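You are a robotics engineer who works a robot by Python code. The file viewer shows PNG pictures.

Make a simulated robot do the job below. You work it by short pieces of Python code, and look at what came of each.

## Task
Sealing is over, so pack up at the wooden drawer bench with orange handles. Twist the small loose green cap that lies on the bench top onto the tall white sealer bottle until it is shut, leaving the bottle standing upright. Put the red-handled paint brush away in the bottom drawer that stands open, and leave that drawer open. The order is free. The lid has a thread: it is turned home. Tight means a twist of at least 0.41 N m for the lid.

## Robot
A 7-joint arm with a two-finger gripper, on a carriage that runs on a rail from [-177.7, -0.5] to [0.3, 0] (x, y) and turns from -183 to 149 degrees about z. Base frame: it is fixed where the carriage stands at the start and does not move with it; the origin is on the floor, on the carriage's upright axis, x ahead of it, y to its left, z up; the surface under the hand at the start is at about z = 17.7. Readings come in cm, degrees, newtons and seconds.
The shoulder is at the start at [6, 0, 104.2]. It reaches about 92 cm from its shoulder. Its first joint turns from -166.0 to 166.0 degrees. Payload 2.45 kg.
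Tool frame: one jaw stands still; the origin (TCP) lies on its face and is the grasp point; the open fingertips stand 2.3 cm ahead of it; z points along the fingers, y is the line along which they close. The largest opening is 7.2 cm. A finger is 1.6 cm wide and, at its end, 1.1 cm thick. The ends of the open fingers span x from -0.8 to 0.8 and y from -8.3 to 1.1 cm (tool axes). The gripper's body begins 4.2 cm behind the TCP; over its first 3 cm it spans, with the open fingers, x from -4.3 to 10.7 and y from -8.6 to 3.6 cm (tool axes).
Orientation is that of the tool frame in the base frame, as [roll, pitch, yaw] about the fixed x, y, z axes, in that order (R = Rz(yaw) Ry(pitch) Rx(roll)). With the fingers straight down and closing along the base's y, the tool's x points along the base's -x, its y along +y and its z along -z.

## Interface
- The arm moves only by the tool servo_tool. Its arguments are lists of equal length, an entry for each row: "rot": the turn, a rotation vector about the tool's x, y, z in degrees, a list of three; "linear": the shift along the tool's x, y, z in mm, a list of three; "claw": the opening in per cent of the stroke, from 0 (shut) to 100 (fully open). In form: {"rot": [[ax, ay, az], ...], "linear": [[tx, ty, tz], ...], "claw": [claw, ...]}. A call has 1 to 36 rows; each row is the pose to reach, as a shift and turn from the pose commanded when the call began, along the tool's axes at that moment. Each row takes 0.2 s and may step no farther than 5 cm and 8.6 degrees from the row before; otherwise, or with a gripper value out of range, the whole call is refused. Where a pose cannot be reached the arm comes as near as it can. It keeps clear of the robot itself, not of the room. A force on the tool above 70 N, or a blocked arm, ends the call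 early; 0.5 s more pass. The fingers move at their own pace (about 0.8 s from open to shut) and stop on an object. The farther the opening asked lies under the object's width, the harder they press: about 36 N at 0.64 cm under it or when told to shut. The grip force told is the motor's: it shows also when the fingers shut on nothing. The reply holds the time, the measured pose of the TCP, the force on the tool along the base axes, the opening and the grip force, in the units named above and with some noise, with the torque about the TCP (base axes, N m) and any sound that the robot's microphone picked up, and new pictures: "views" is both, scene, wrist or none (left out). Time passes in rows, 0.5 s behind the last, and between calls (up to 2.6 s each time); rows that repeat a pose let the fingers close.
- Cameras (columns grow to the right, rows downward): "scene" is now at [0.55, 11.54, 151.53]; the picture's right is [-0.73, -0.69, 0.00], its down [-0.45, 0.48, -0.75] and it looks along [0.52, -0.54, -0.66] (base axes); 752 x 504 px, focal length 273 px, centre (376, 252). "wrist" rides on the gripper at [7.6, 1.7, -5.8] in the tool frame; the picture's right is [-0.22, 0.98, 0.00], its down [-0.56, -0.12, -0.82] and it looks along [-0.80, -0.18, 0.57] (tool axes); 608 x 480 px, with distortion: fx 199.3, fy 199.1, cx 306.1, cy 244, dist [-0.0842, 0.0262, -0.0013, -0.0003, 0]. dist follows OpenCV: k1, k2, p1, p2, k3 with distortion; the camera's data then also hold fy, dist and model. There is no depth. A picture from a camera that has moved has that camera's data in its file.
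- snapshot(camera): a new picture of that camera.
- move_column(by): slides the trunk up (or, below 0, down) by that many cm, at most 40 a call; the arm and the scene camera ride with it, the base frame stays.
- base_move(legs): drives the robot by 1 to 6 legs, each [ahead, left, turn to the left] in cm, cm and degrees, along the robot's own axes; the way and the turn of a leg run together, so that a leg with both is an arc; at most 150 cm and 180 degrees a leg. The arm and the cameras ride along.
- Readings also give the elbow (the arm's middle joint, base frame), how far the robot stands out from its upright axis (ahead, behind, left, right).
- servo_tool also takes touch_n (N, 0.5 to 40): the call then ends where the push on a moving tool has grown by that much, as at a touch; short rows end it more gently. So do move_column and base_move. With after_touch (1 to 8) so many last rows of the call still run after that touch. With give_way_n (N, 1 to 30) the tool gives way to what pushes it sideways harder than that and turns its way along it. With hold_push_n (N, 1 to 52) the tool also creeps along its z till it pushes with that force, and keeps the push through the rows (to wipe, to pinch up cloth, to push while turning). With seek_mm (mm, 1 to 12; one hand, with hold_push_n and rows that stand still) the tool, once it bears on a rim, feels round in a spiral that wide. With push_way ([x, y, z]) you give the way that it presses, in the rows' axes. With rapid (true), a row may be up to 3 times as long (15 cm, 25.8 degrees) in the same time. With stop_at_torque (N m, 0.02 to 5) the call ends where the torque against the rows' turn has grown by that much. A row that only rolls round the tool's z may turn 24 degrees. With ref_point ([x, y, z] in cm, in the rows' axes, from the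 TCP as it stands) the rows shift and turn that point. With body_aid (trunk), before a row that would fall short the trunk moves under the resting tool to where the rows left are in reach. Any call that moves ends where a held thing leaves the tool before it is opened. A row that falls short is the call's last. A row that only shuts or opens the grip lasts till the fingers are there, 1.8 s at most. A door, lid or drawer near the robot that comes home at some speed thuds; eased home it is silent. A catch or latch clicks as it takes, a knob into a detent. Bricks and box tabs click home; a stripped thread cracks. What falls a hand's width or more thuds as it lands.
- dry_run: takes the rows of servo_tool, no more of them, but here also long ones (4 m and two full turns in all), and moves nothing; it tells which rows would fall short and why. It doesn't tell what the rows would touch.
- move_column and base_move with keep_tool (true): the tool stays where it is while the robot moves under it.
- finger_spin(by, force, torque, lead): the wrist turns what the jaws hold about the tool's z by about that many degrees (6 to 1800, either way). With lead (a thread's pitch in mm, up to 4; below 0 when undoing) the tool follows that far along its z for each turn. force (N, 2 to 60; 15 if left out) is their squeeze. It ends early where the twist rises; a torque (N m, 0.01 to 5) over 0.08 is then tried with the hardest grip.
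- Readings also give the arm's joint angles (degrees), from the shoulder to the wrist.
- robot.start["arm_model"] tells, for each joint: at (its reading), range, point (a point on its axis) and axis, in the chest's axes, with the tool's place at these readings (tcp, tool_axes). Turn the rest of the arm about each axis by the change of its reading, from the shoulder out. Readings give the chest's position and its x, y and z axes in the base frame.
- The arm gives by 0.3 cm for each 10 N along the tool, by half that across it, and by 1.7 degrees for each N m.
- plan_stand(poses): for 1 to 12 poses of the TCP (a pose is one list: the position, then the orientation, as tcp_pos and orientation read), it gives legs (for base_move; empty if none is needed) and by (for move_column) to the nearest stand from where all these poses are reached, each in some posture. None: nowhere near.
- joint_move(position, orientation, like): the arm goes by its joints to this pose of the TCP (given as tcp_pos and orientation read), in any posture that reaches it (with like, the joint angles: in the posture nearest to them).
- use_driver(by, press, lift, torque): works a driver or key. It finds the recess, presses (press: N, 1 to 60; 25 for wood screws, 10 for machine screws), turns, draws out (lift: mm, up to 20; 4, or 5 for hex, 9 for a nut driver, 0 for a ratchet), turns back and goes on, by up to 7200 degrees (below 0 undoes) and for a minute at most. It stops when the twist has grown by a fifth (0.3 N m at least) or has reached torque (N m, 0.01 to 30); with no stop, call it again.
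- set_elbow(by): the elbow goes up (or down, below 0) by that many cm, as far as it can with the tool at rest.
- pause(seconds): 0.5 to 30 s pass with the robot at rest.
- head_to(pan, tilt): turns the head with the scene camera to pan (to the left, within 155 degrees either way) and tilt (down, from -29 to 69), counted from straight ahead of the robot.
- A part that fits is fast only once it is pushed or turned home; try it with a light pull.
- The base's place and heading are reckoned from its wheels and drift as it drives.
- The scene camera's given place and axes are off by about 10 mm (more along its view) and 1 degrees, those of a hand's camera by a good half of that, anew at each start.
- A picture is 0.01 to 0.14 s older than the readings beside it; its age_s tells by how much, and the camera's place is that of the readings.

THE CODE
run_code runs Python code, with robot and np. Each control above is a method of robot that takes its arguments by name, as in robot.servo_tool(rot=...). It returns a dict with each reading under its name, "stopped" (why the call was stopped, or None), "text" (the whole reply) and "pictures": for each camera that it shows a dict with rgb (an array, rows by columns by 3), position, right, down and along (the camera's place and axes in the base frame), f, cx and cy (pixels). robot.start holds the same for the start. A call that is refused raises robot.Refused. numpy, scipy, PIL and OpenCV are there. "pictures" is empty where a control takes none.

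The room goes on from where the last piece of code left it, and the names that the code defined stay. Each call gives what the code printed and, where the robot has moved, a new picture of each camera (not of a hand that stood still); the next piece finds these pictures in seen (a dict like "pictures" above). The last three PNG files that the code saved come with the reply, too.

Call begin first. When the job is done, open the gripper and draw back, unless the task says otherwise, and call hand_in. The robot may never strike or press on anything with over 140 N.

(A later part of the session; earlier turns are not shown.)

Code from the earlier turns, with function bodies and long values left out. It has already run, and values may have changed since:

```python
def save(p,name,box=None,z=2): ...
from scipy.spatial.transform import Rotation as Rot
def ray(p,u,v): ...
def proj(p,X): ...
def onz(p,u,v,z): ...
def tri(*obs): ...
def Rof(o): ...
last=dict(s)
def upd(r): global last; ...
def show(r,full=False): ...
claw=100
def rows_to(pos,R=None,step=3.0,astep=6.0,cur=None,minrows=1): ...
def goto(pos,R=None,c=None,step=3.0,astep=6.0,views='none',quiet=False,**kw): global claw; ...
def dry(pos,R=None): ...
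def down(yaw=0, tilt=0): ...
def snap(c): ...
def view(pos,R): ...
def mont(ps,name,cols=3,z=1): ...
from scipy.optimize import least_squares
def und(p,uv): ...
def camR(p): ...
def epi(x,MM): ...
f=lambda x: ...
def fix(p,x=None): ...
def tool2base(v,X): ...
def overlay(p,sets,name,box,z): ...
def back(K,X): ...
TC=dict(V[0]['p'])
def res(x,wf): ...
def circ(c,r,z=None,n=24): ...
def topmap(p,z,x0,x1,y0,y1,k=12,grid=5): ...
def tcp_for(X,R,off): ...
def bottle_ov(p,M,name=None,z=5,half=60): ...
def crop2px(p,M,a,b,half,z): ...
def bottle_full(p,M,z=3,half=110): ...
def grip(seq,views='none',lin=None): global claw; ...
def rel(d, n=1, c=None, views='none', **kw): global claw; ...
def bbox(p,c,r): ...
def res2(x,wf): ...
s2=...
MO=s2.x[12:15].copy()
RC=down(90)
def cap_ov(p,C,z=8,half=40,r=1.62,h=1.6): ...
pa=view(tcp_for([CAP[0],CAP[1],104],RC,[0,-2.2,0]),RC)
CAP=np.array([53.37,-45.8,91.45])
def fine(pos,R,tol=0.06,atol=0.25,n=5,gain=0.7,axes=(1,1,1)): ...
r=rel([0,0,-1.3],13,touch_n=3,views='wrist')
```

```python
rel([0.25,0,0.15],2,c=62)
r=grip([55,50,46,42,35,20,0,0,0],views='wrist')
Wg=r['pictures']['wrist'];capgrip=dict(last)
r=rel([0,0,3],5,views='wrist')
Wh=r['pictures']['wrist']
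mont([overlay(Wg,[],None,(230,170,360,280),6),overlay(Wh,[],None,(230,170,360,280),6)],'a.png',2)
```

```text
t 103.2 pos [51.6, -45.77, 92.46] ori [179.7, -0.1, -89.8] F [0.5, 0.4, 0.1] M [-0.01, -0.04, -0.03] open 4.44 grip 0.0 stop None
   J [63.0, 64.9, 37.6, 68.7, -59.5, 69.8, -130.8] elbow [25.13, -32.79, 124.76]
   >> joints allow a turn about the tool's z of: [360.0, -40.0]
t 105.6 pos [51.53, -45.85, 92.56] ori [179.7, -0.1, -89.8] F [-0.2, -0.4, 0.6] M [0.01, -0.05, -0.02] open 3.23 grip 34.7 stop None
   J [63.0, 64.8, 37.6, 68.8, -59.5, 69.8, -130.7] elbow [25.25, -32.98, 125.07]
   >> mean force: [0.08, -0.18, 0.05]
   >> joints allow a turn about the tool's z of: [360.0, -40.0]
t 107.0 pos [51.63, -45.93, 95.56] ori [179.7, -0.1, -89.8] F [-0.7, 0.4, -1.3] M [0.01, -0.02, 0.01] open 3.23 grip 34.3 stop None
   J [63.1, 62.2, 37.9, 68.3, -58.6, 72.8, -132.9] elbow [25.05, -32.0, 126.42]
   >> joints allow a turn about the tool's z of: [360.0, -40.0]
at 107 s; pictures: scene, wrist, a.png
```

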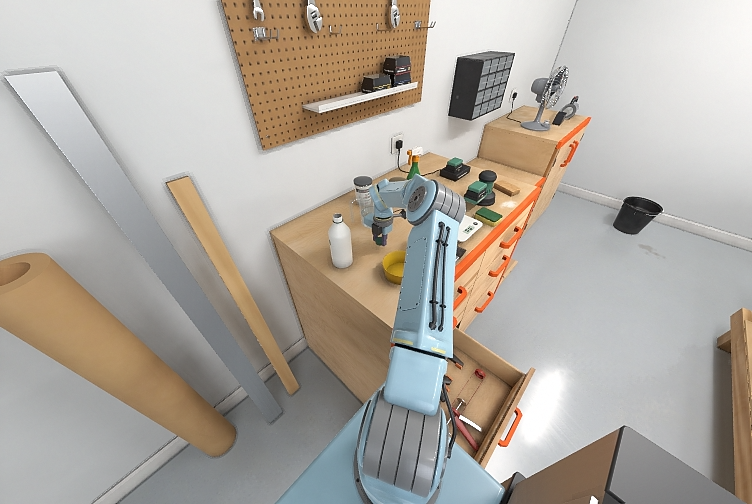

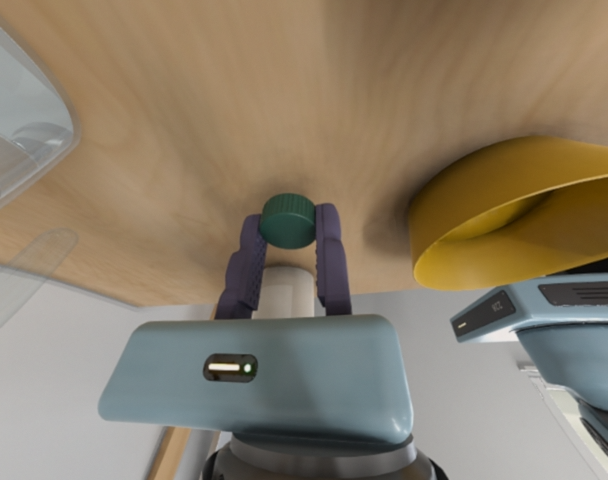

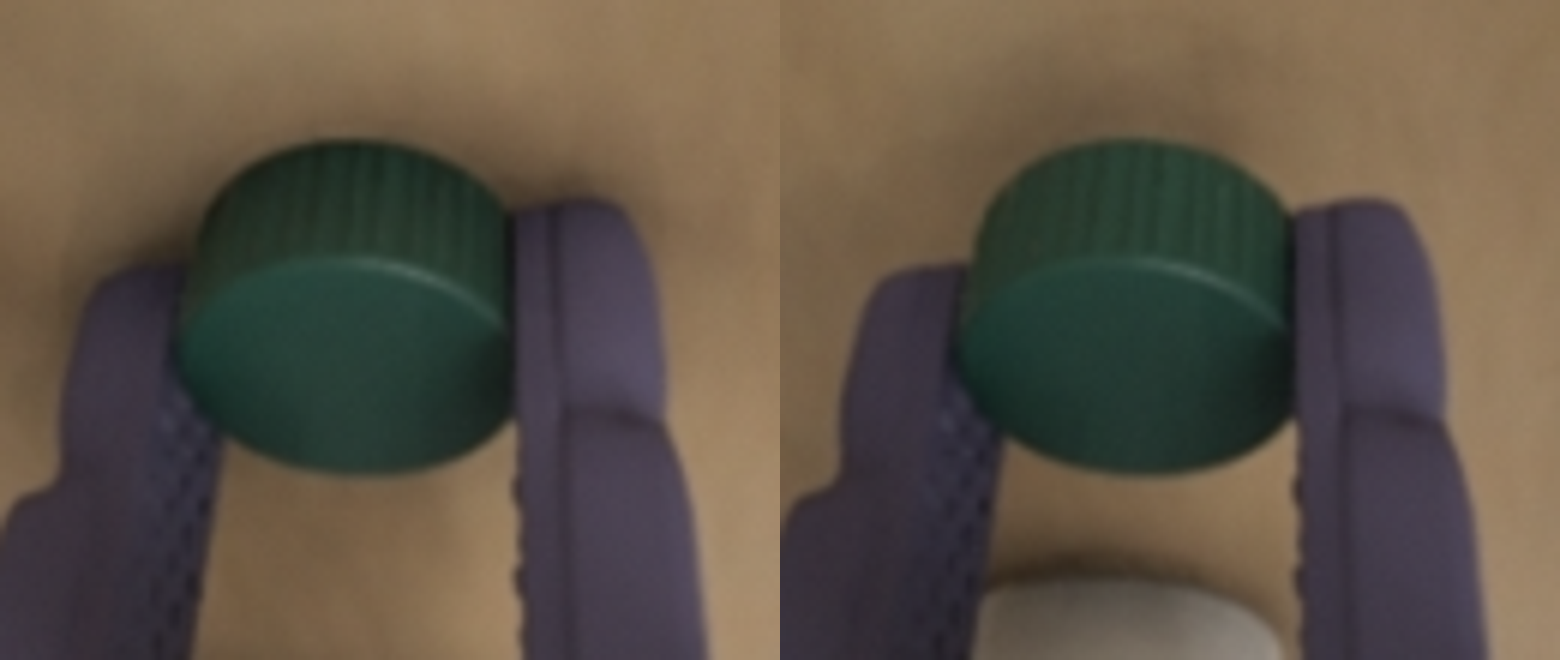

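```python
tc=fix(TC)
def px(a,b): return 230+a/6-0.5,170+b/6-0.5
l,t=px(178,255);r_,b=px(515,475);_,t2=px(0,138)
def f(x): 
    A=bbox(tc,[x[0],x[1],x[2]],1.63);B=bbox(tc,[x[0],x[1],2.6],1.63)
    return [A[0]-l,A[2]-t,A[3]-b,B[2]-t2,0.5*(A[1]-r_)]
q=least_squares(f,[0,-1.6,1.05]);print(q.x,q.fun)
CO=np.array([q.x[0],-1.615,0]);print(CO)
goto([51.6,-45.9,116],RC,step=2.5,quiet=True)
RC=down(95)
r=goto(tcp_for([MO[0],MO[1],115.5],RC,CO),RC,step=1.5)
fine(tcp_for([MO[0],MO[1],115.5],RC,CO),RC)
p=snap('wrist')
mont([bottle_ov(p,MO,half=70,z=6)],'a.png',1)
```

```text
[ 0.05 -1.59  1.05] [-0.13  0.58 -0.67 -0.12  0.26]
[ 0.05 -1.61  0.  ]
t 112.0 pos [56.75, -31.61, 115.11] ori [179.8, 0.0, -85.3] F [0.6, -0.4, 0.3] M [0.04, 0.0, 0.04] open 3.23 grip 34.3 stop None
   J [53.9, 43.3, 42.4, 71.1, -55.4, 90.7, -134.3] elbow [25.77, -22.5, 137.65]
   >> joints allow a turn about the tool's z of: [360.0, -40.0]
t 114.6 pos [56.54, -31.91, 115.52] ori [179.9, 0.0, -84.8] F [0.1, 0.4, 0.4] M [0.0, 0.0, 0.0] open 3.23 grip 34.8 stop None
   J [54.1, 43.1, 42.4, 70.7, -55.3, 91.2, -135.5] elbow [25.36, -22.4, 138.14]
   >> joints allow a turn about the tool's z of: [360.0, -40.0]
at 115 s; pictures: scene, wrist, a.png
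```

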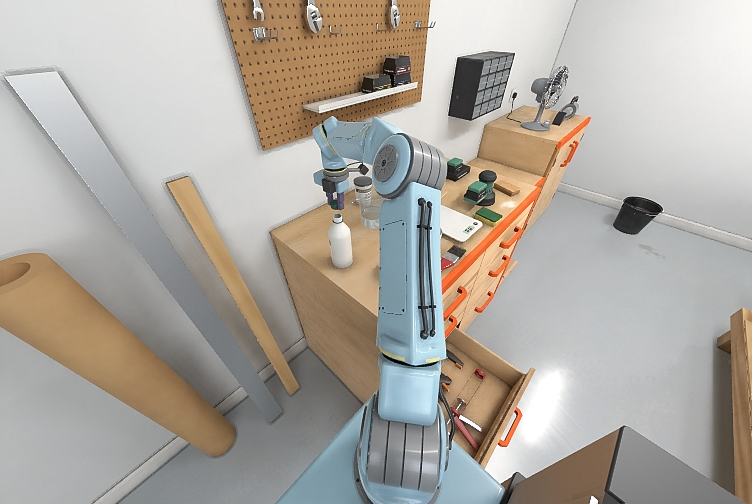

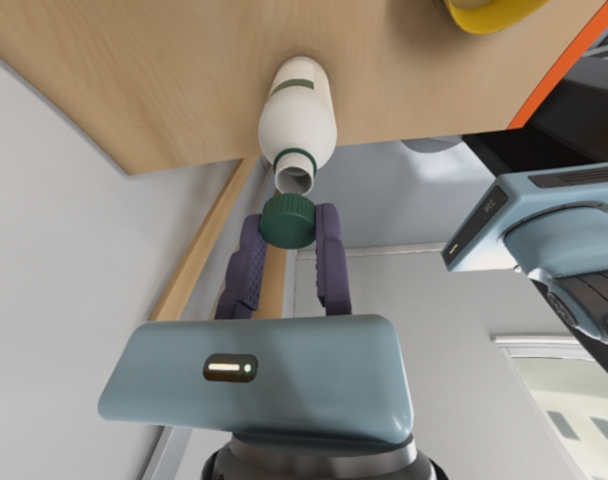

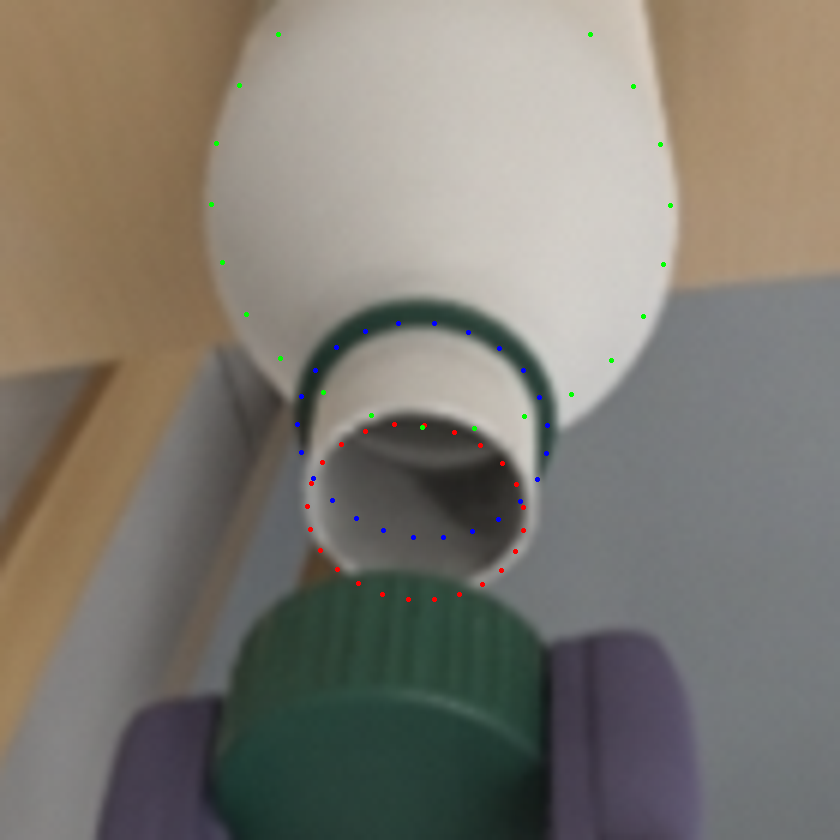

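```python
def meanpose(n=5):
    L=[upd(robot.pause(seconds=0.5)) for _ in range(n)]
    pos=np.mean([l['tcp_pos'] for l in L],0);R=Rot.from_euler('xyz',[l['orientation'] for l in L],degrees=True).mean()
    print('pose',pos,np.std([l['tcp_pos'] for l in L],0),R.as_euler('xyz',degrees=True),'F',np.mean([l['ft_force'] for l in L],0),'M',np.round(np.mean([l['moment'] for l in L],0),3).tolist())
    return pos,R
_,l,t=crop2px(p,MO,318,414,70,6);_,r_,_=crop2px(p,MO,523,414,70,6)
_,rl,rt=crop2px(p,MO,294,298,70,6);_,rr_,_=crop2px(p,MO,559,298,70,6)
pos,R=meanpose()
zt=pos[2]-MO[2]
q=least_squares(lambda x:bbox(tc,[x[0],x[1],zt],1.26)[:3]-[l,r_,t],[0,-1.6]);print(q.x,q.fun)
mt=np.r_[q.x,zt];print('mouth base',R.apply(mt)+pos,'model in tool',R.inv().apply(MO-pos))
q=least_squares(lambda x:bbox(tc,[mt[0]+0,mt[1]+x[2],zt+x[0]],x[1])[:3]-[rl,rr_,rt],[1.6,1.7,0]);print('ring',q.x,q.fun)
RING=q.x.copy()
```

```text
pose [ 56.53 -31.88 115.52] [0. 0. 0.] [179.9   0.  -84.9] F [-0.1  -0.02 -0.38] M [0.008, -0.026, 0.004]
[-0.01 -1.49] [-0.56  0.55  0.08]
mouth base [ 58.   -31.75 109.86] model in tool [-0.15 -1.71  5.66]
ring [ 1.7   1.69 -0.01] [ 0. -0.  0.]
at 117 s; pictures: scene, wrist
```

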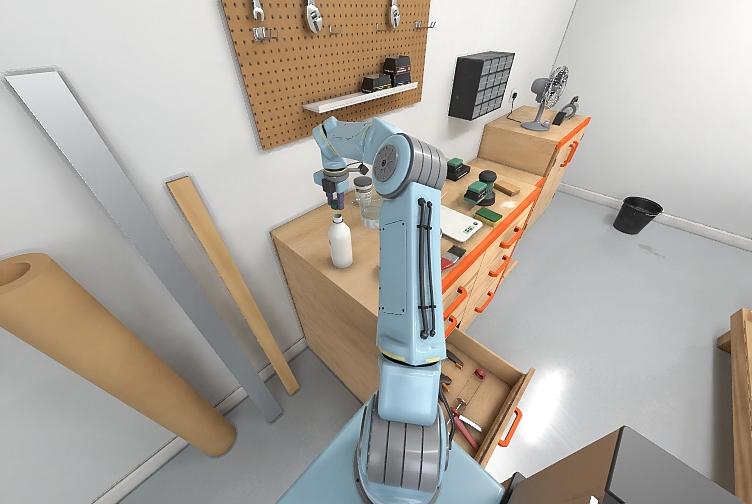

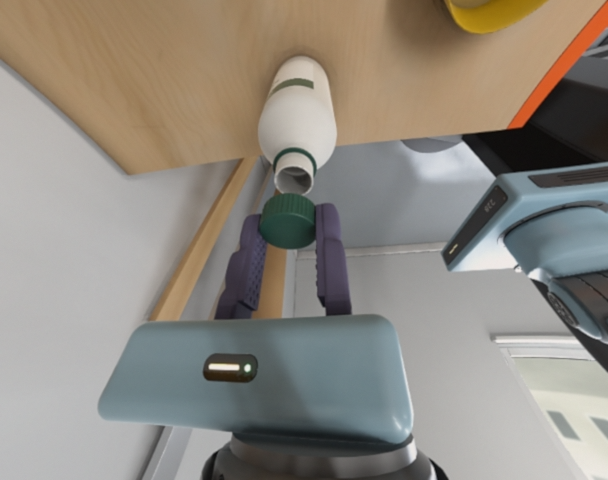

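```python
def relt(d,n=1,rot=None,c=None,views='none',**kw):
    global claw
    if c is not None: claw=c
    rot=np.zeros(3) if rot is None else np.array(rot,float)
    r=upd(robot.servo_tool(rot=[list(map(float,rot*(i+1)/n)) for i in range(n)],linear=[list(map(float,np.array(d)*10*(i+1)/n)) for i in range(n)],claw=[claw]*n,views=views,**kw));show(r);return r
r=relt([-0.06,0.1,2.5],8,touch_n=3)
r=upd(robot.pause(seconds=0.5));show(r)
p=snap('wrist')
def align_ov(p,z,name=None):
    zt=z-MO[2]
    return overlay(p,[(proj(tc,circ([0.05,-1.59,zt+1.7],1.69,n=36)),'red'),(proj(tc,circ([0.05,-1.59,zt],1.42,n=36)),'blue')],name,(240,145,340,255),8)
a=align_ov(p,r['tcp_pos'][2],'a.png')
```

```text
t 119.1 pos [56.48, -31.5, 113.09] ori [179.9, 0.0, -84.8] F [0.7, 0.3, -0.1] M [-0.01, 0.01, 0.0] open 3.23 grip 34.6 stop None
   J [54.5, 44.0, 42.3, 74.0, -54.6, 86.5, -132.2] elbow [25.75, -23.09, 137.34]
   >> joints allow a turn about the tool's z of: [360.0, -40.0]
t 119.6 pos [56.47, -31.5, 113.09] ori [179.8, 0.0, -84.9] F [0.2, -0.5, -0.5] M [0.0, -0.03, 0.0] open 3.23 grip 34.5 stop None
   J [54.6, 44.0, 42.3, 74.1, -54.6, 86.5, -132.2] elbow [25.75, -23.09, 137.34]
   >> mean force: [-0.38, -0.03, -0.25]
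at 120 s; pictures: scene, wrist, a.png
```

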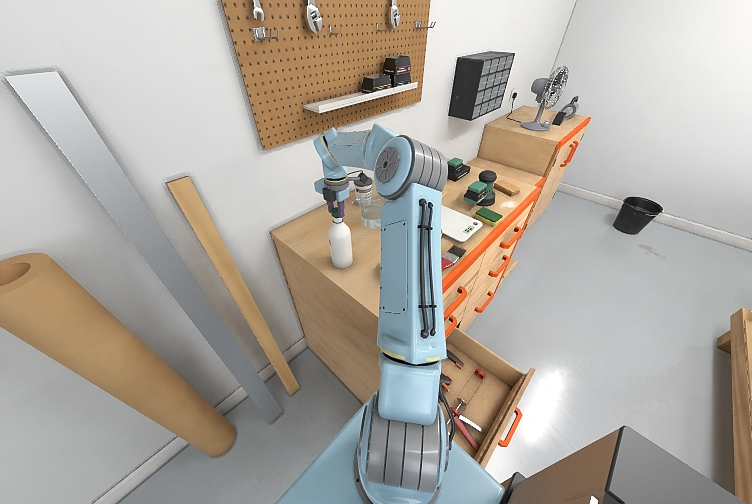

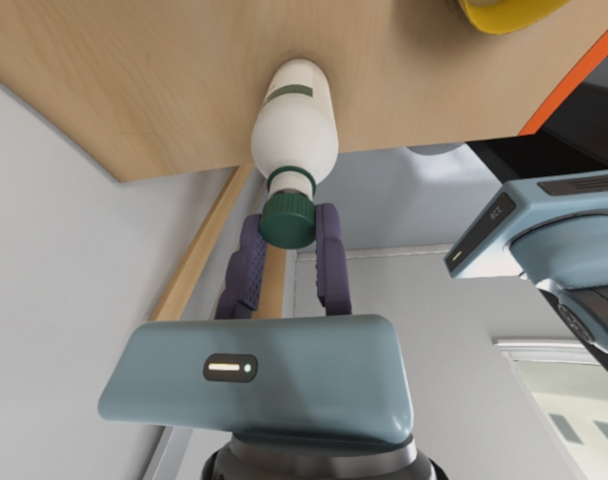

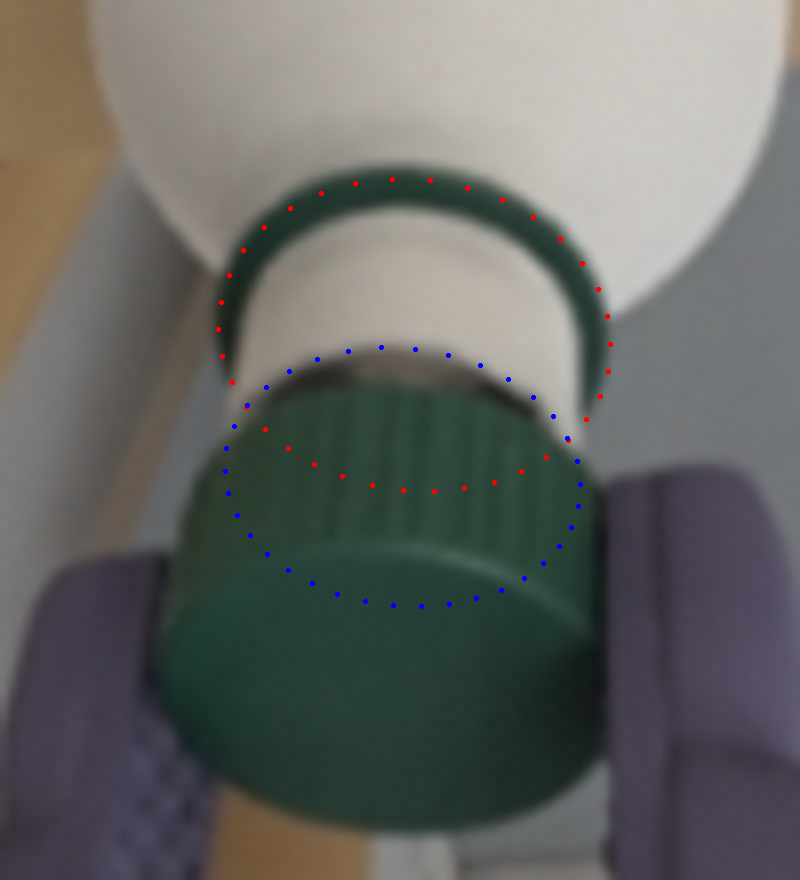

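```python
r=relt([0.12,0,0.3],3)
p=snap('wrist');a=align_ov(p,r['tcp_pos'][2])
r=relt([0,0,1.8],24,touch_n=3,views='wrist')
b=align_ov(r['pictures']['wrist'],r['tcp_pos'][2])
mont([a,b],'a.png',2)
```

```text
t 120.5 pos [56.43, -31.72, 112.67] ori [179.8, 0.0, -84.9] F [0.4, 0.7, -0.6] M [0.02, -0.01, -0.02] open 3.23 grip 35.2 stop None
   J [54.6, 44.2, 42.2, 74.2, -54.5, 86.2, -132.1] elbow [25.73, -23.17, 137.18]
   >> joints allow a turn about the tool's z of: [360.0, -40.0]
t 122.6 pos [56.49, -31.8, 112.28] ori [179.8, 0.0, -84.9] F [1.0, -0.2, 1.1] M [-0.02, -0.01, -0.01] open 3.23 grip 34.9 stop stopped in row 8: the force on the tool changed by as much as was asked; the commanded pose now lies on the row's line, as far along as the tool got
   J [54.7, 44.4, 42.1, 74.5, -54.4, 85.5, -131.8] elbow [25.75, -23.37, 137.4]
   >> joints allow a turn about the tool's z of: [360.0, -40.0]
   >> stopped in row 8: the force on the tool changed by as much as was asked; the commanded pose now lies on the row's line, as far along as the tool got
at 123 s; pictures: scene, wrist, a.png
```

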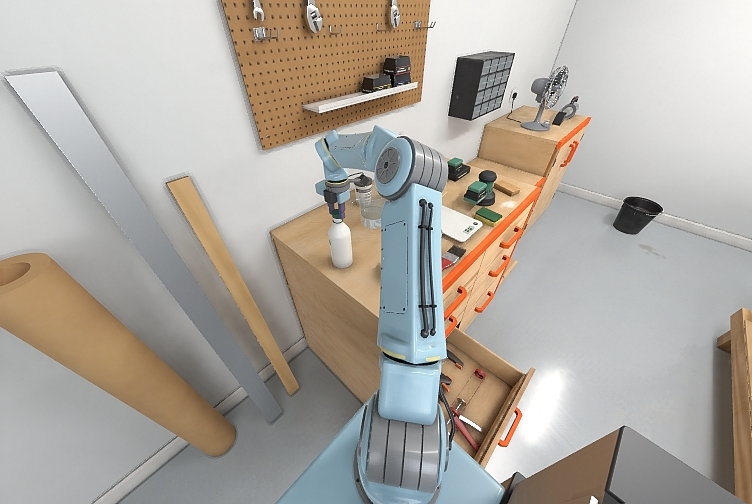

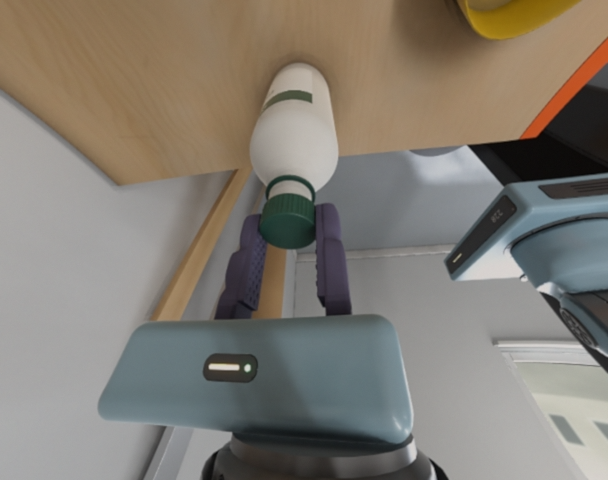

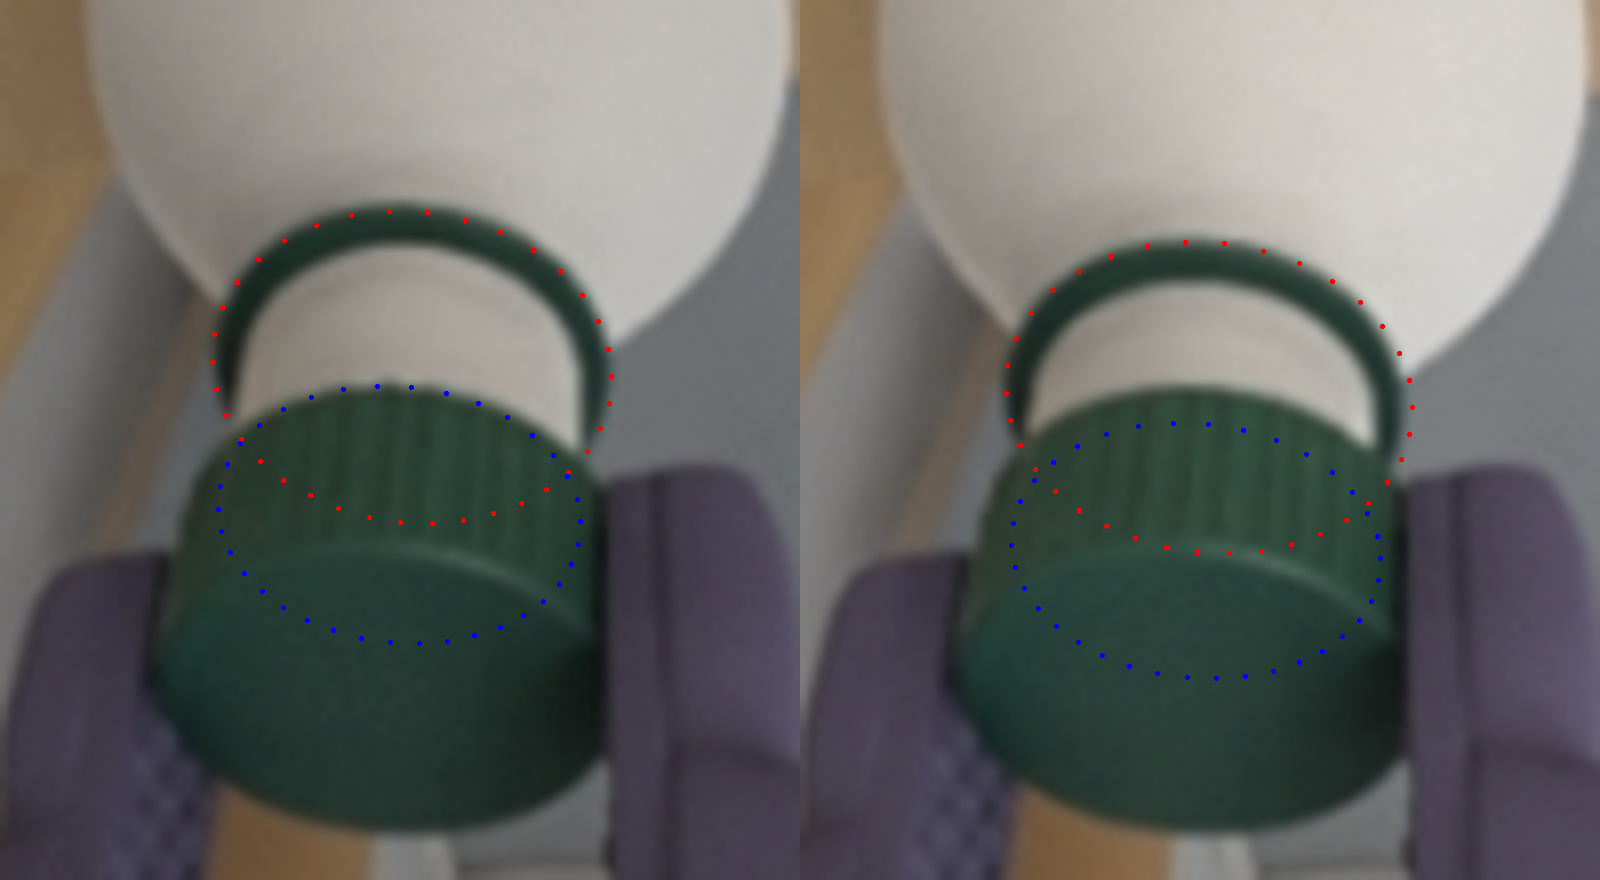

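```python
r=relt([0,-0.06,0],2)
r=relt([0,0,0],10,hold_push_n=7,views='wrist')
b=align_ov(r['pictures']['wrist'],r['tcp_pos'][2],'a.png')
```

```text
t 123.2 pos [56.57, -31.82, 112.28] ori [179.8, 0.0, -84.9] F [0.0, 0.5, -1.4] M [0.01, 0.03, 0.01] open 3.23 grip 34.8 stop None
   J [54.5, 44.6, 42.1, 74.2, -54.5, 85.8, -131.9] elbow [25.75, -23.23, 137.0]
   >> joints allow a turn about the tool's z of: [360.0, -40.0]
t 125.4 pos [56.55, -31.67, 111.35] ori [179.9, -0.1, -84.9] F [-0.6, 0.2, 7.5] M [0.05, 0.04, -0.02] open 3.23 grip 34.8 stop None
   J [54.6, 45.0, 41.9, 75.2, -54.3, 84.0, -130.8] elbow [26.0, -23.74, 137.1]
   >> mean force: [0.11, -0.25, 4.26]
   >> joints allow a turn about the tool's z of: [360.0, -40.0]
at 125 s; pictures: scene, wrist, a.png
```

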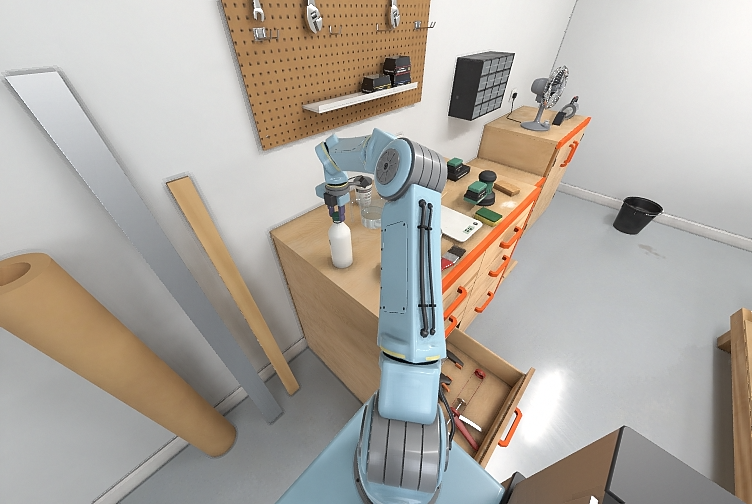

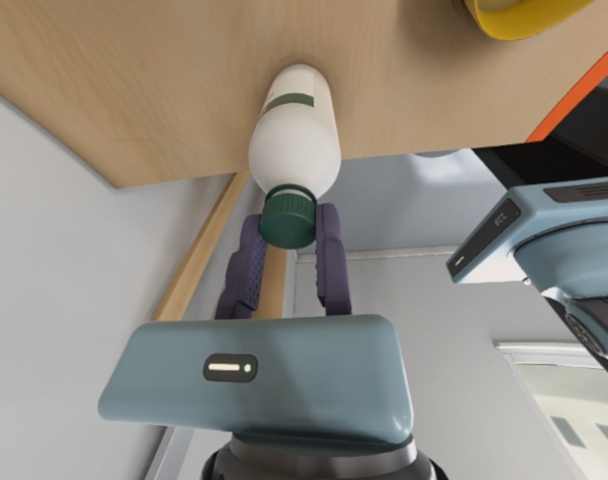

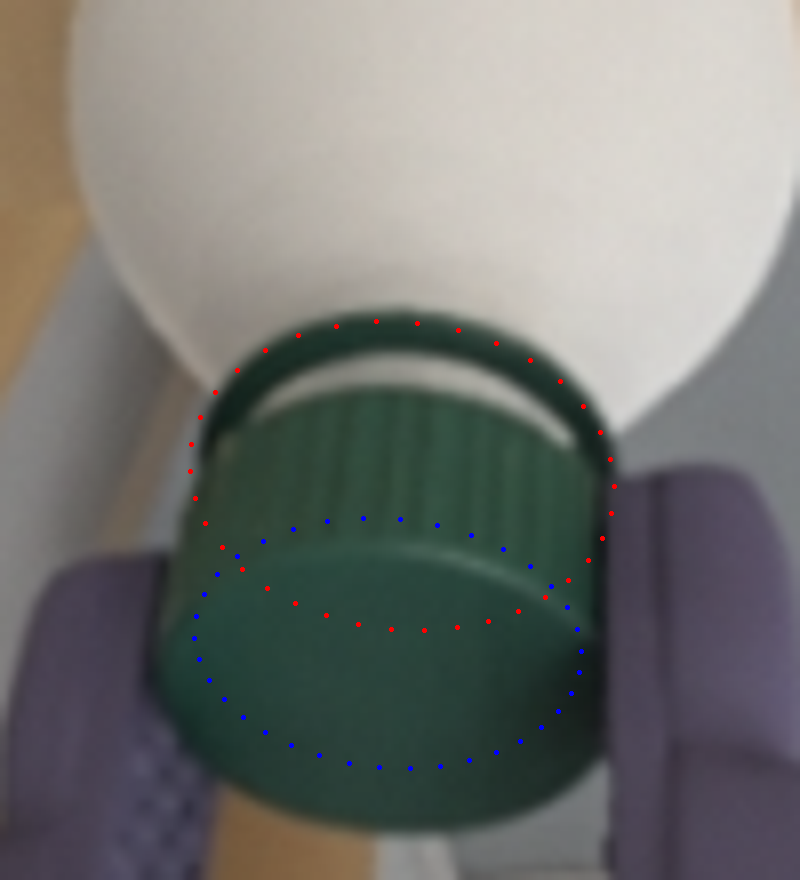

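```python
REF=[0.05,-1.61,1.8]
def cen(r=None):
    r=r or last; return np.array(r['tcp_pos'])+Rof(r['orientation']).apply(REF)
def twist(deg,per=5,push=10,tq=0.15,views='none',shift=(0,0,0),hold=0):
    n=int(np.ceil(abs(deg)/per))
    rot=[[0,0,deg*(i+1)/n] for i in range(n)]+[[0,0,deg]]*hold
    dt=Rof(last['orientation']).inv().apply(shift)*10
    lin=[list(map(float,dt*min(1,(i+1)/n))) for i in range(n+hold)]
    kw={}
    if push: kw['hold_push_n']=push
    if tq: kw['stop_at_torque']=tq
    r=upd(robot.servo_tool(rot=rot,linear=lin,claw=[claw]*len(rot),ref_point=REF,views=views,**kw));show(r);print('   centre',cen());return r
C0=cen();print(C0)
r=twist(45,4)
if not r['stopped']: r=twist(45,4)
```

```text
[ 58.16 -31.58 109.55]
t 128.2 pos [56.93, -30.56, 111.24] ori [-179.6, -0.1, -129.6] F [1.2, -0.2, 9.8] M [-0.02, 0.07, 0.06] open 3.23 grip 34.4 stop None
   J [49.5, 42.3, 33.4, 76.3, -46.6, 80.3, -87.6] elbow [26.91, -21.22, 138.18]
   >> joints allow a turn about the tool's z of: [360.0, -90.0]
   centre [ 58.15 -31.64 109.45]
t 131.0 pos [58.06, -30.08, 111.24] ori [-179.7, 0.3, -174.5] F [1.4, -0.6, 10.1] M [-0.06, 0.04, 0.07] open 3.23 grip 34.6 stop None
   J [42.9, 41.5, 23.5, 74.3, -39.3, 79.4, -46.4] elbow [28.45, -19.17, 138.51]
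   >> joints allow a turn about the tool's z of: [320.0, -140.0]
   centre [ 58.17 -31.7  109.45]
at 131 s; pictures: scene, wrist
```

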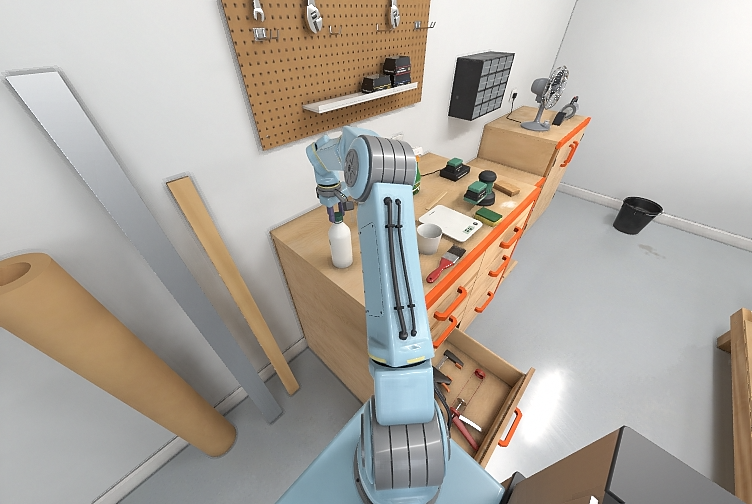

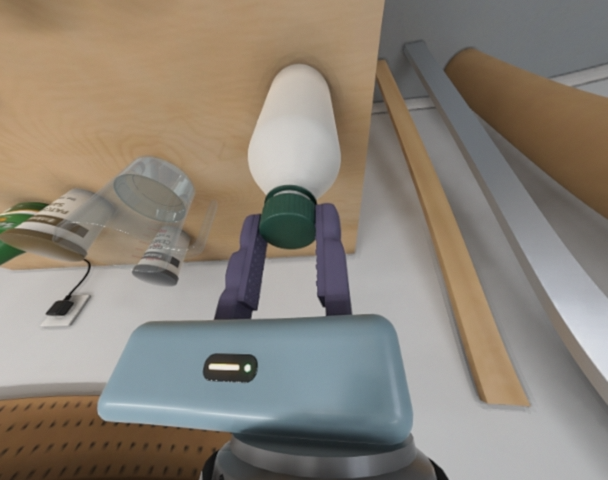

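```python
for k in range(4):
    r=twist(45,4,push=12,tq=0.12)
    if r['stopped']: break
p=snap('wrist');b=align_ov(p,r['tcp_pos'][2],'a.png')
```

```text
t 133.7 pos [59.17, -30.63, 111.14] ori [179.9, 0.1, 140.5] F [0.4, -0.2, 11.4] M [-0.01, 0.0, 0.05] open 3.23 grip 35.0 stop None
   J [36.7, 42.3, 12.7, 70.4, -32.1, 80.6, -7.3] elbow [30.55, -17.53, 137.68]
   >> joints allow a turn about the tool's z of: [270.0, -180.0]
   centre [ 58.11 -31.84 109.34]
t 136.5 pos [59.73, -31.59, 111.04] ori [-180.0, 0.3, 95.4] F [-0.8, -1.6, 11.0] M [-0.03, 0.04, 0.06] open 3.23 grip 34.8 stop None
   J [31.1, 43.5, 1.3, 67.2, -24.8, 82.0, 31.5] elbow [32.23, -15.85, 137.16]
   >> joints allow a turn about the tool's z of: [230.0, -220.0]
   centre [ 58.12 -31.7  109.24]
t 139.2 pos [59.43, -32.7, 111.17] ori [179.8, 0.3, 50.4] F [-1.5, -1.7, 13.1] M [-0.04, -0.01, 0.05] open 3.23 grip 34.5 stop None
   J [26.2, 44.2, -10.3, 66.4, -16.6, 82.8, 69.6] elbow [33.53, -14.26, 137.16]
   >> joints allow a turn about the tool's z of: [180.0, -260.0]
   centre [ 58.22 -31.65 109.36]
t 142.1 pos [58.38, -33.26, 111.17] ori [179.4, -0.4, 5.3] F [1.5, -1.7, 11.6] M [-0.03, 0.03, 0.07] open 3.23 grip 34.4 stop None
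   J [20.7, 44.3, -22.5, 68.9, -7.2, 82.1, 108.2] elbow [34.31, -12.39, 137.15]
   >> joints allow a turn about the tool's z of: [140.0, -310.0]
   centre [ 58.3  -31.67 109.35]
at 142 s; pictures: scene, wrist, a.png
```

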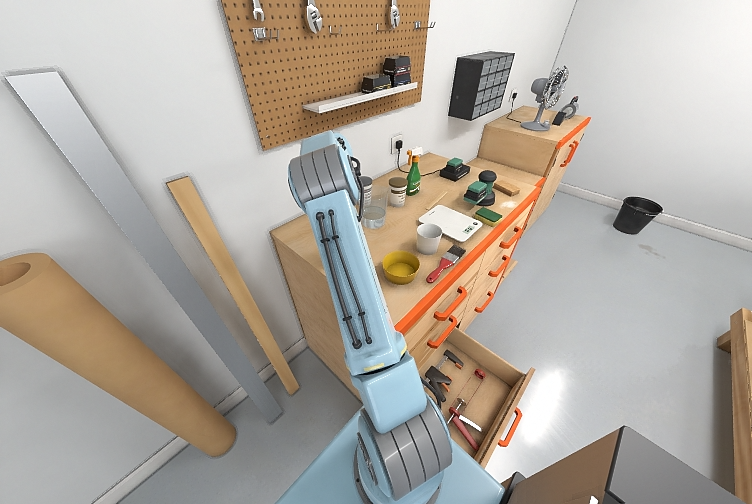

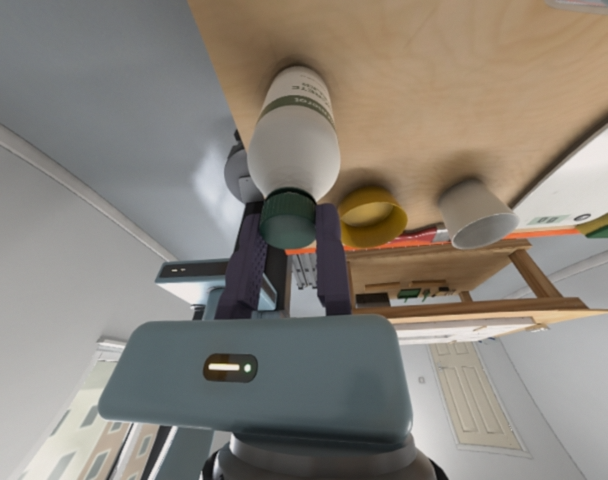

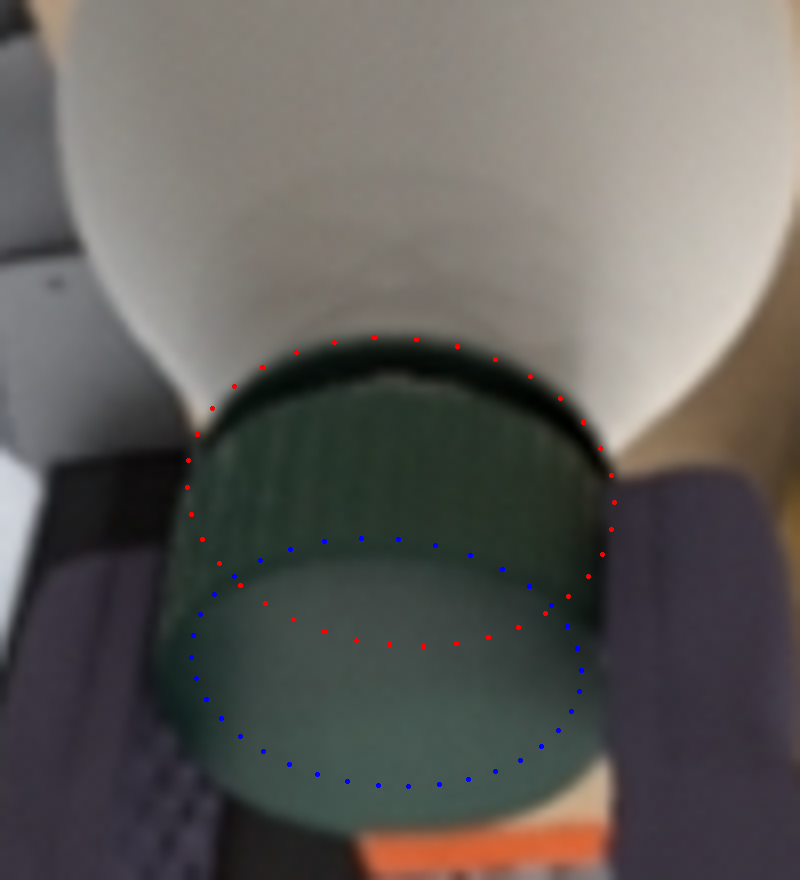

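```python
for k in range(3):
    r=twist(25,3,push=18,tq=0.12)
    if r['stopped'] or r['moment'][2]>0.15: break
p=snap('wrist');b=align_ov(p,r['tcp_pos'][2],'a.png')
```

```text
t 143.6 pos [57.87, -33.45, 111.1] ori [179.8, 0.0, -3.7] F [-0.6, 1.2, 3.8] M [0.04, 0.03, 0.04] open 3.23 grip 34.9 stop stopped in row 4: the torque grew by the amount asked; the commanded pose is now the measured one
   J [19.6, 44.4, -25.1, 69.3, -5.6, 82.8, 115.5] elbow [34.64, -11.9, 136.96]
   >> joints allow a turn about the tool's z of: [130.0, -320.0]
   >> stopped in row 4: the torque grew by the amount asked; the commanded pose is now the measured one
   centre [ 58.02 -31.85 109.29]
at 144 s; pictures: scene, wrist, a.png
```

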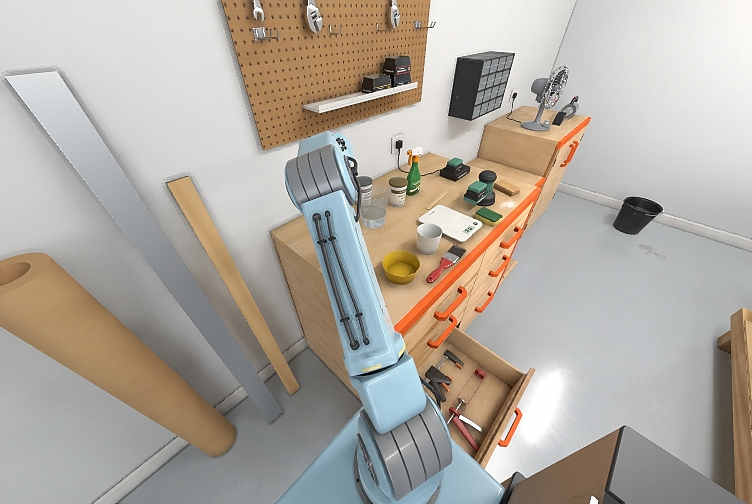

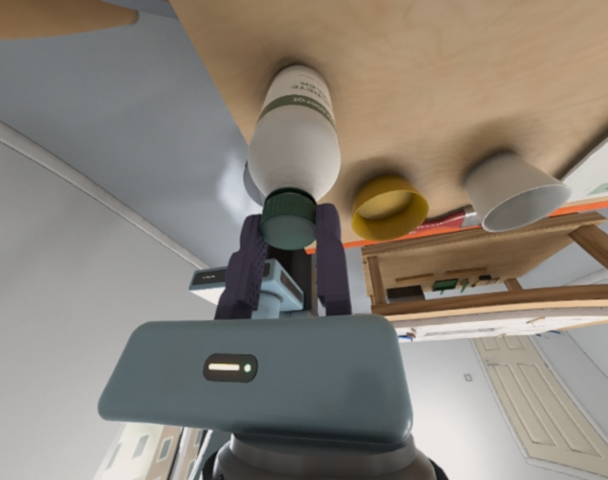

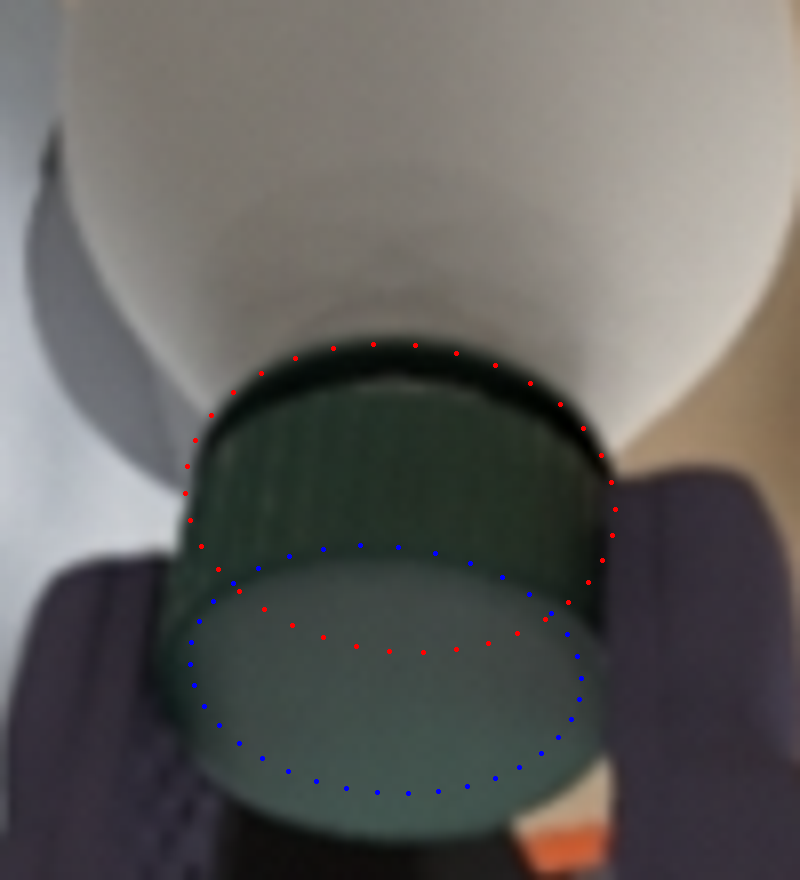

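```python
def tw(r=None):
    r=r or last
    arm=Rof(r['orientation']).apply(REF)/100
    return float((np.array(r['moment'])-np.cross(arm,r['ft_force']))[2])
def step(deg,push,hold=2,tq=None):
    n=max(1,int(np.ceil(abs(deg)/1.5)))
    rot=[[0,0,deg*(i+1)/n] for i in range(n)]+[[0,0,deg]]*hold
    kw={'stop_at_torque':tq} if tq else {}
    r=upd(robot.servo_tool(rot=rot,linear=[[0,0,0]]*len(rot),claw=[claw]*len(rot),ref_point=REF,hold_push_n=push,views='wrist',**kw))
    print('yaw',r['orientation'],'c',cen(),'F',r['ft_force'],'M',r['moment'],'twist %.3f'%tw(),'open',r['opening'],r['stopped'],[l for l in r['text'].split('\n') if 'sound' in l or 'heard' in l])
    return r
r=step(0,28,hold=8)
Ws=[r['pictures']['wrist']]
for k in range(6):
    r=step(3,28);Ws.append(r['pictures']['wrist'])
    if r['stopped'] or tw()>0.47: break
mont([overlay(w,[],None,(230,50,360,260),4) for w in (Ws[0],Ws[len(Ws)//2],Ws[-1])],'a.png',3)
```

```text
yaw [179.9, -0.4, -3.7] c [ 57.99 -31.83 109.28] F [1.2, -1.7, 28.5] M [0.36, 0.06, -0.01] twist 0.012 open 3.23 None []
yaw [-179.8, -0.6, -6.1] c [ 58.18 -31.84 109.22] F [-0.7, 0.7, 28.5] M [0.32, 0.02, 0.21] twist 0.197 open 3.23 None []
yaw [179.9, -0.8, -9.1] c [ 58.11 -31.8  109.32] F [1.1, -2.2, 27.6] M [0.39, 0.03, 0.2] twist 0.225 open 3.23 None []
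yaw [-179.9, -0.6, -12.1] c [ 58.17 -31.78 109.31] F [-0.2, 0.9, 28.6] M [0.32, -0.21, 0.17] twist 0.163 open 3.23 None []
yaw [-179.7, -0.8, -15.2] c [ 58.21 -31.58 109.08] F [1.9, 0.2, 29.0] M [0.33, -0.16, 0.22] twist 0.248 open 3.23 None []
yaw [-179.9, -0.7, -18.1] c [ 58.04 -31.74 109.17] F [0.3, -1.1, 27.2] M [0.4, -0.23, 0.2] twist 0.211 open 3.23 None []
yaw [-179.8, -0.8, -21.3] c [ 58.17 -31.79 109.21] F [-0.4, -0.5, 27.2] M [0.26, -0.15, 0.26] twist 0.257 open 3.23 None []
at 152 s; pictures: scene, wrist, a.png
```

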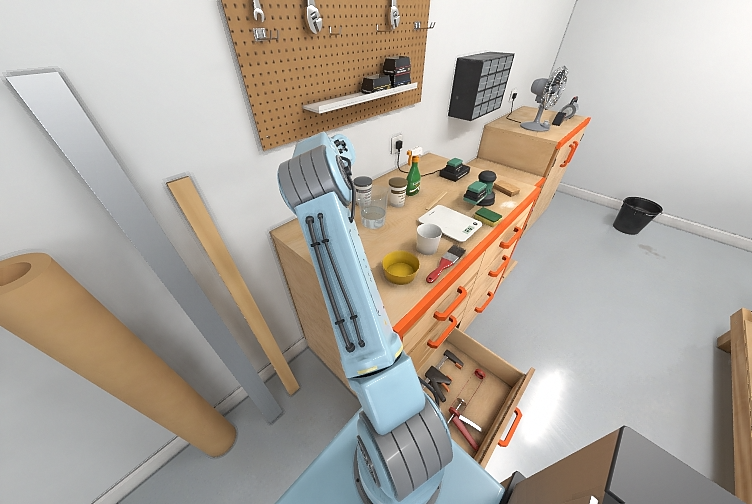

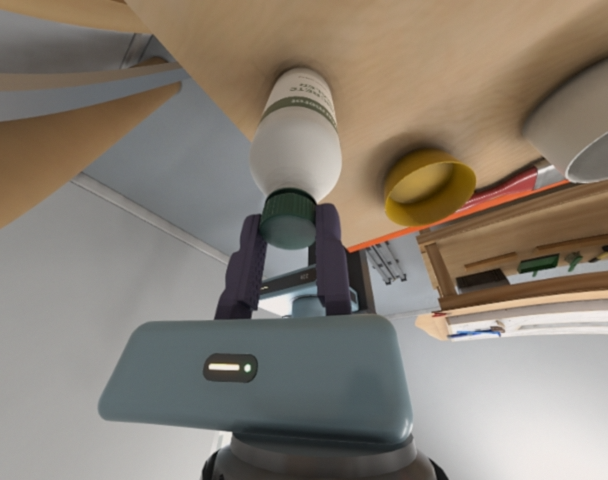

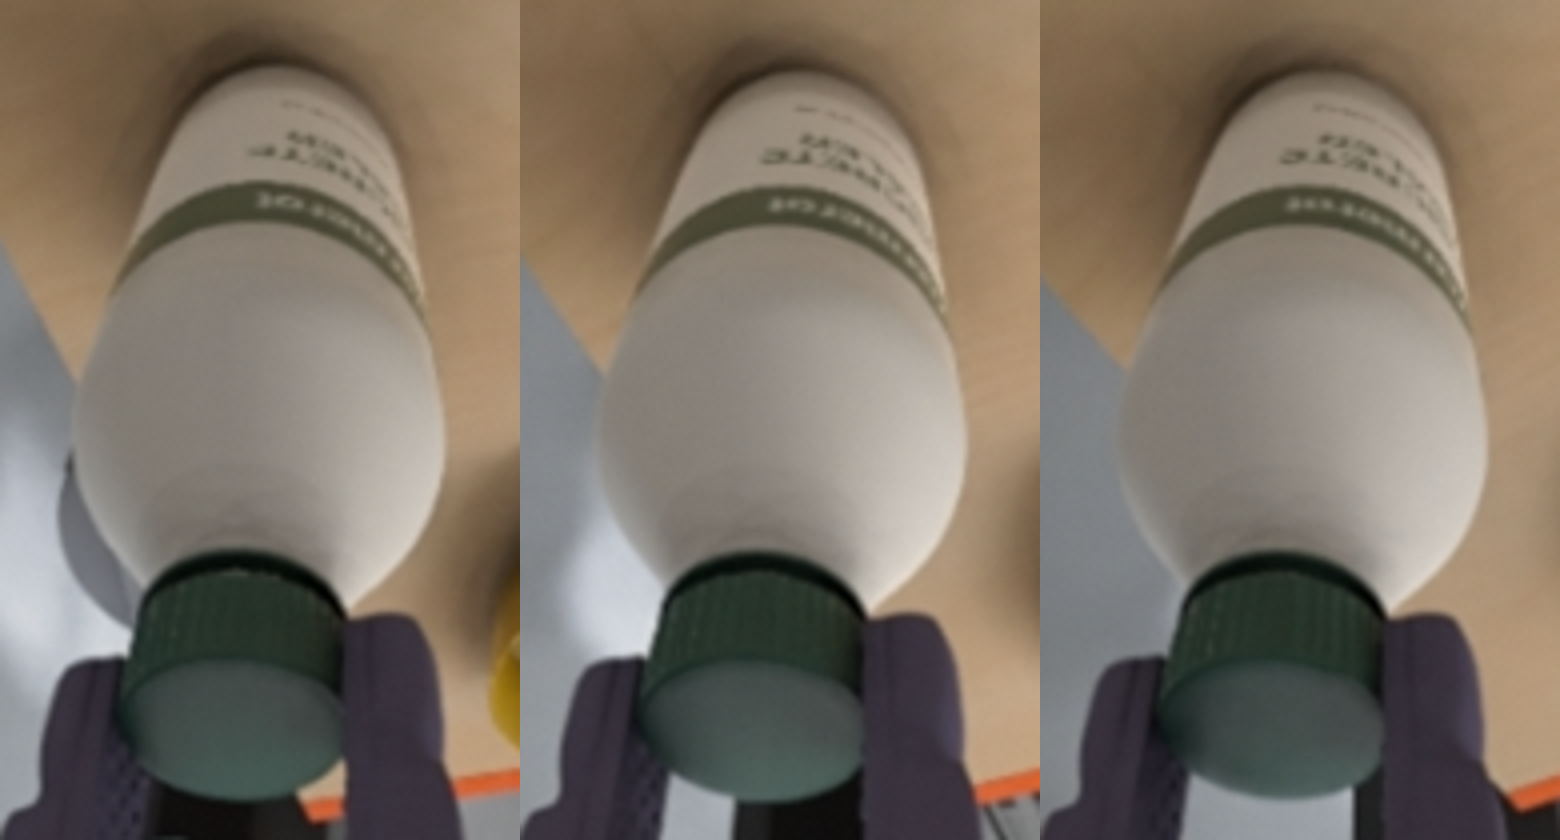

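```python
r=step(0,42,hold=8)
Ws=[r['pictures']['wrist']]
for k in range(4):
    r=step(3,42,hold=0);Ws.append(r['pictures']['wrist'])
    if r['stopped'] or tw()>0.5 or cen()[2]<108.7: break
mont([overlay(w,[],None,(230,50,360,260),4) for w in (Ws[0],Ws[len(Ws)//2],Ws[-1])],'a.png',3)
```

```text
yaw [-179.4, -0.9, -21.7] c [ 58.16 -31.8  109.2 ] F [-0.4, 0.8, 42.0] M [0.51, -0.13, 0.09] twist 0.079 open 3.23 None []
yaw [-179.2, -1.2, -23.9] c [ 58.19 -31.66 109.37] F [3.2, -0.2, 40.5] M [0.49, -0.24, 0.27] twist 0.318 open 3.23 None []
yaw [-179.3, -1.6, -27.0] c [ 58.21 -31.89 109.19] F [0.8, 0.0, 41.3] M [0.49, -0.21, 0.33] twist 0.341 open 3.23 None []
yaw [-179.4, -1.2, -29.7] c [ 58.25 -31.9  109.19] F [-0.3, 0.4, 41.0] M [0.44, -0.45, 0.37] twist 0.362 open 3.23 None []
yaw [-179.3, -1.3, -32.6] c [ 58.17 -31.77 109.15] F [0.4, 0.7, 43.2] M [0.39, -0.38, 0.4] twist 0.399 open 3.23 None []
at 157 s; pictures: scene, wrist, a.png
```

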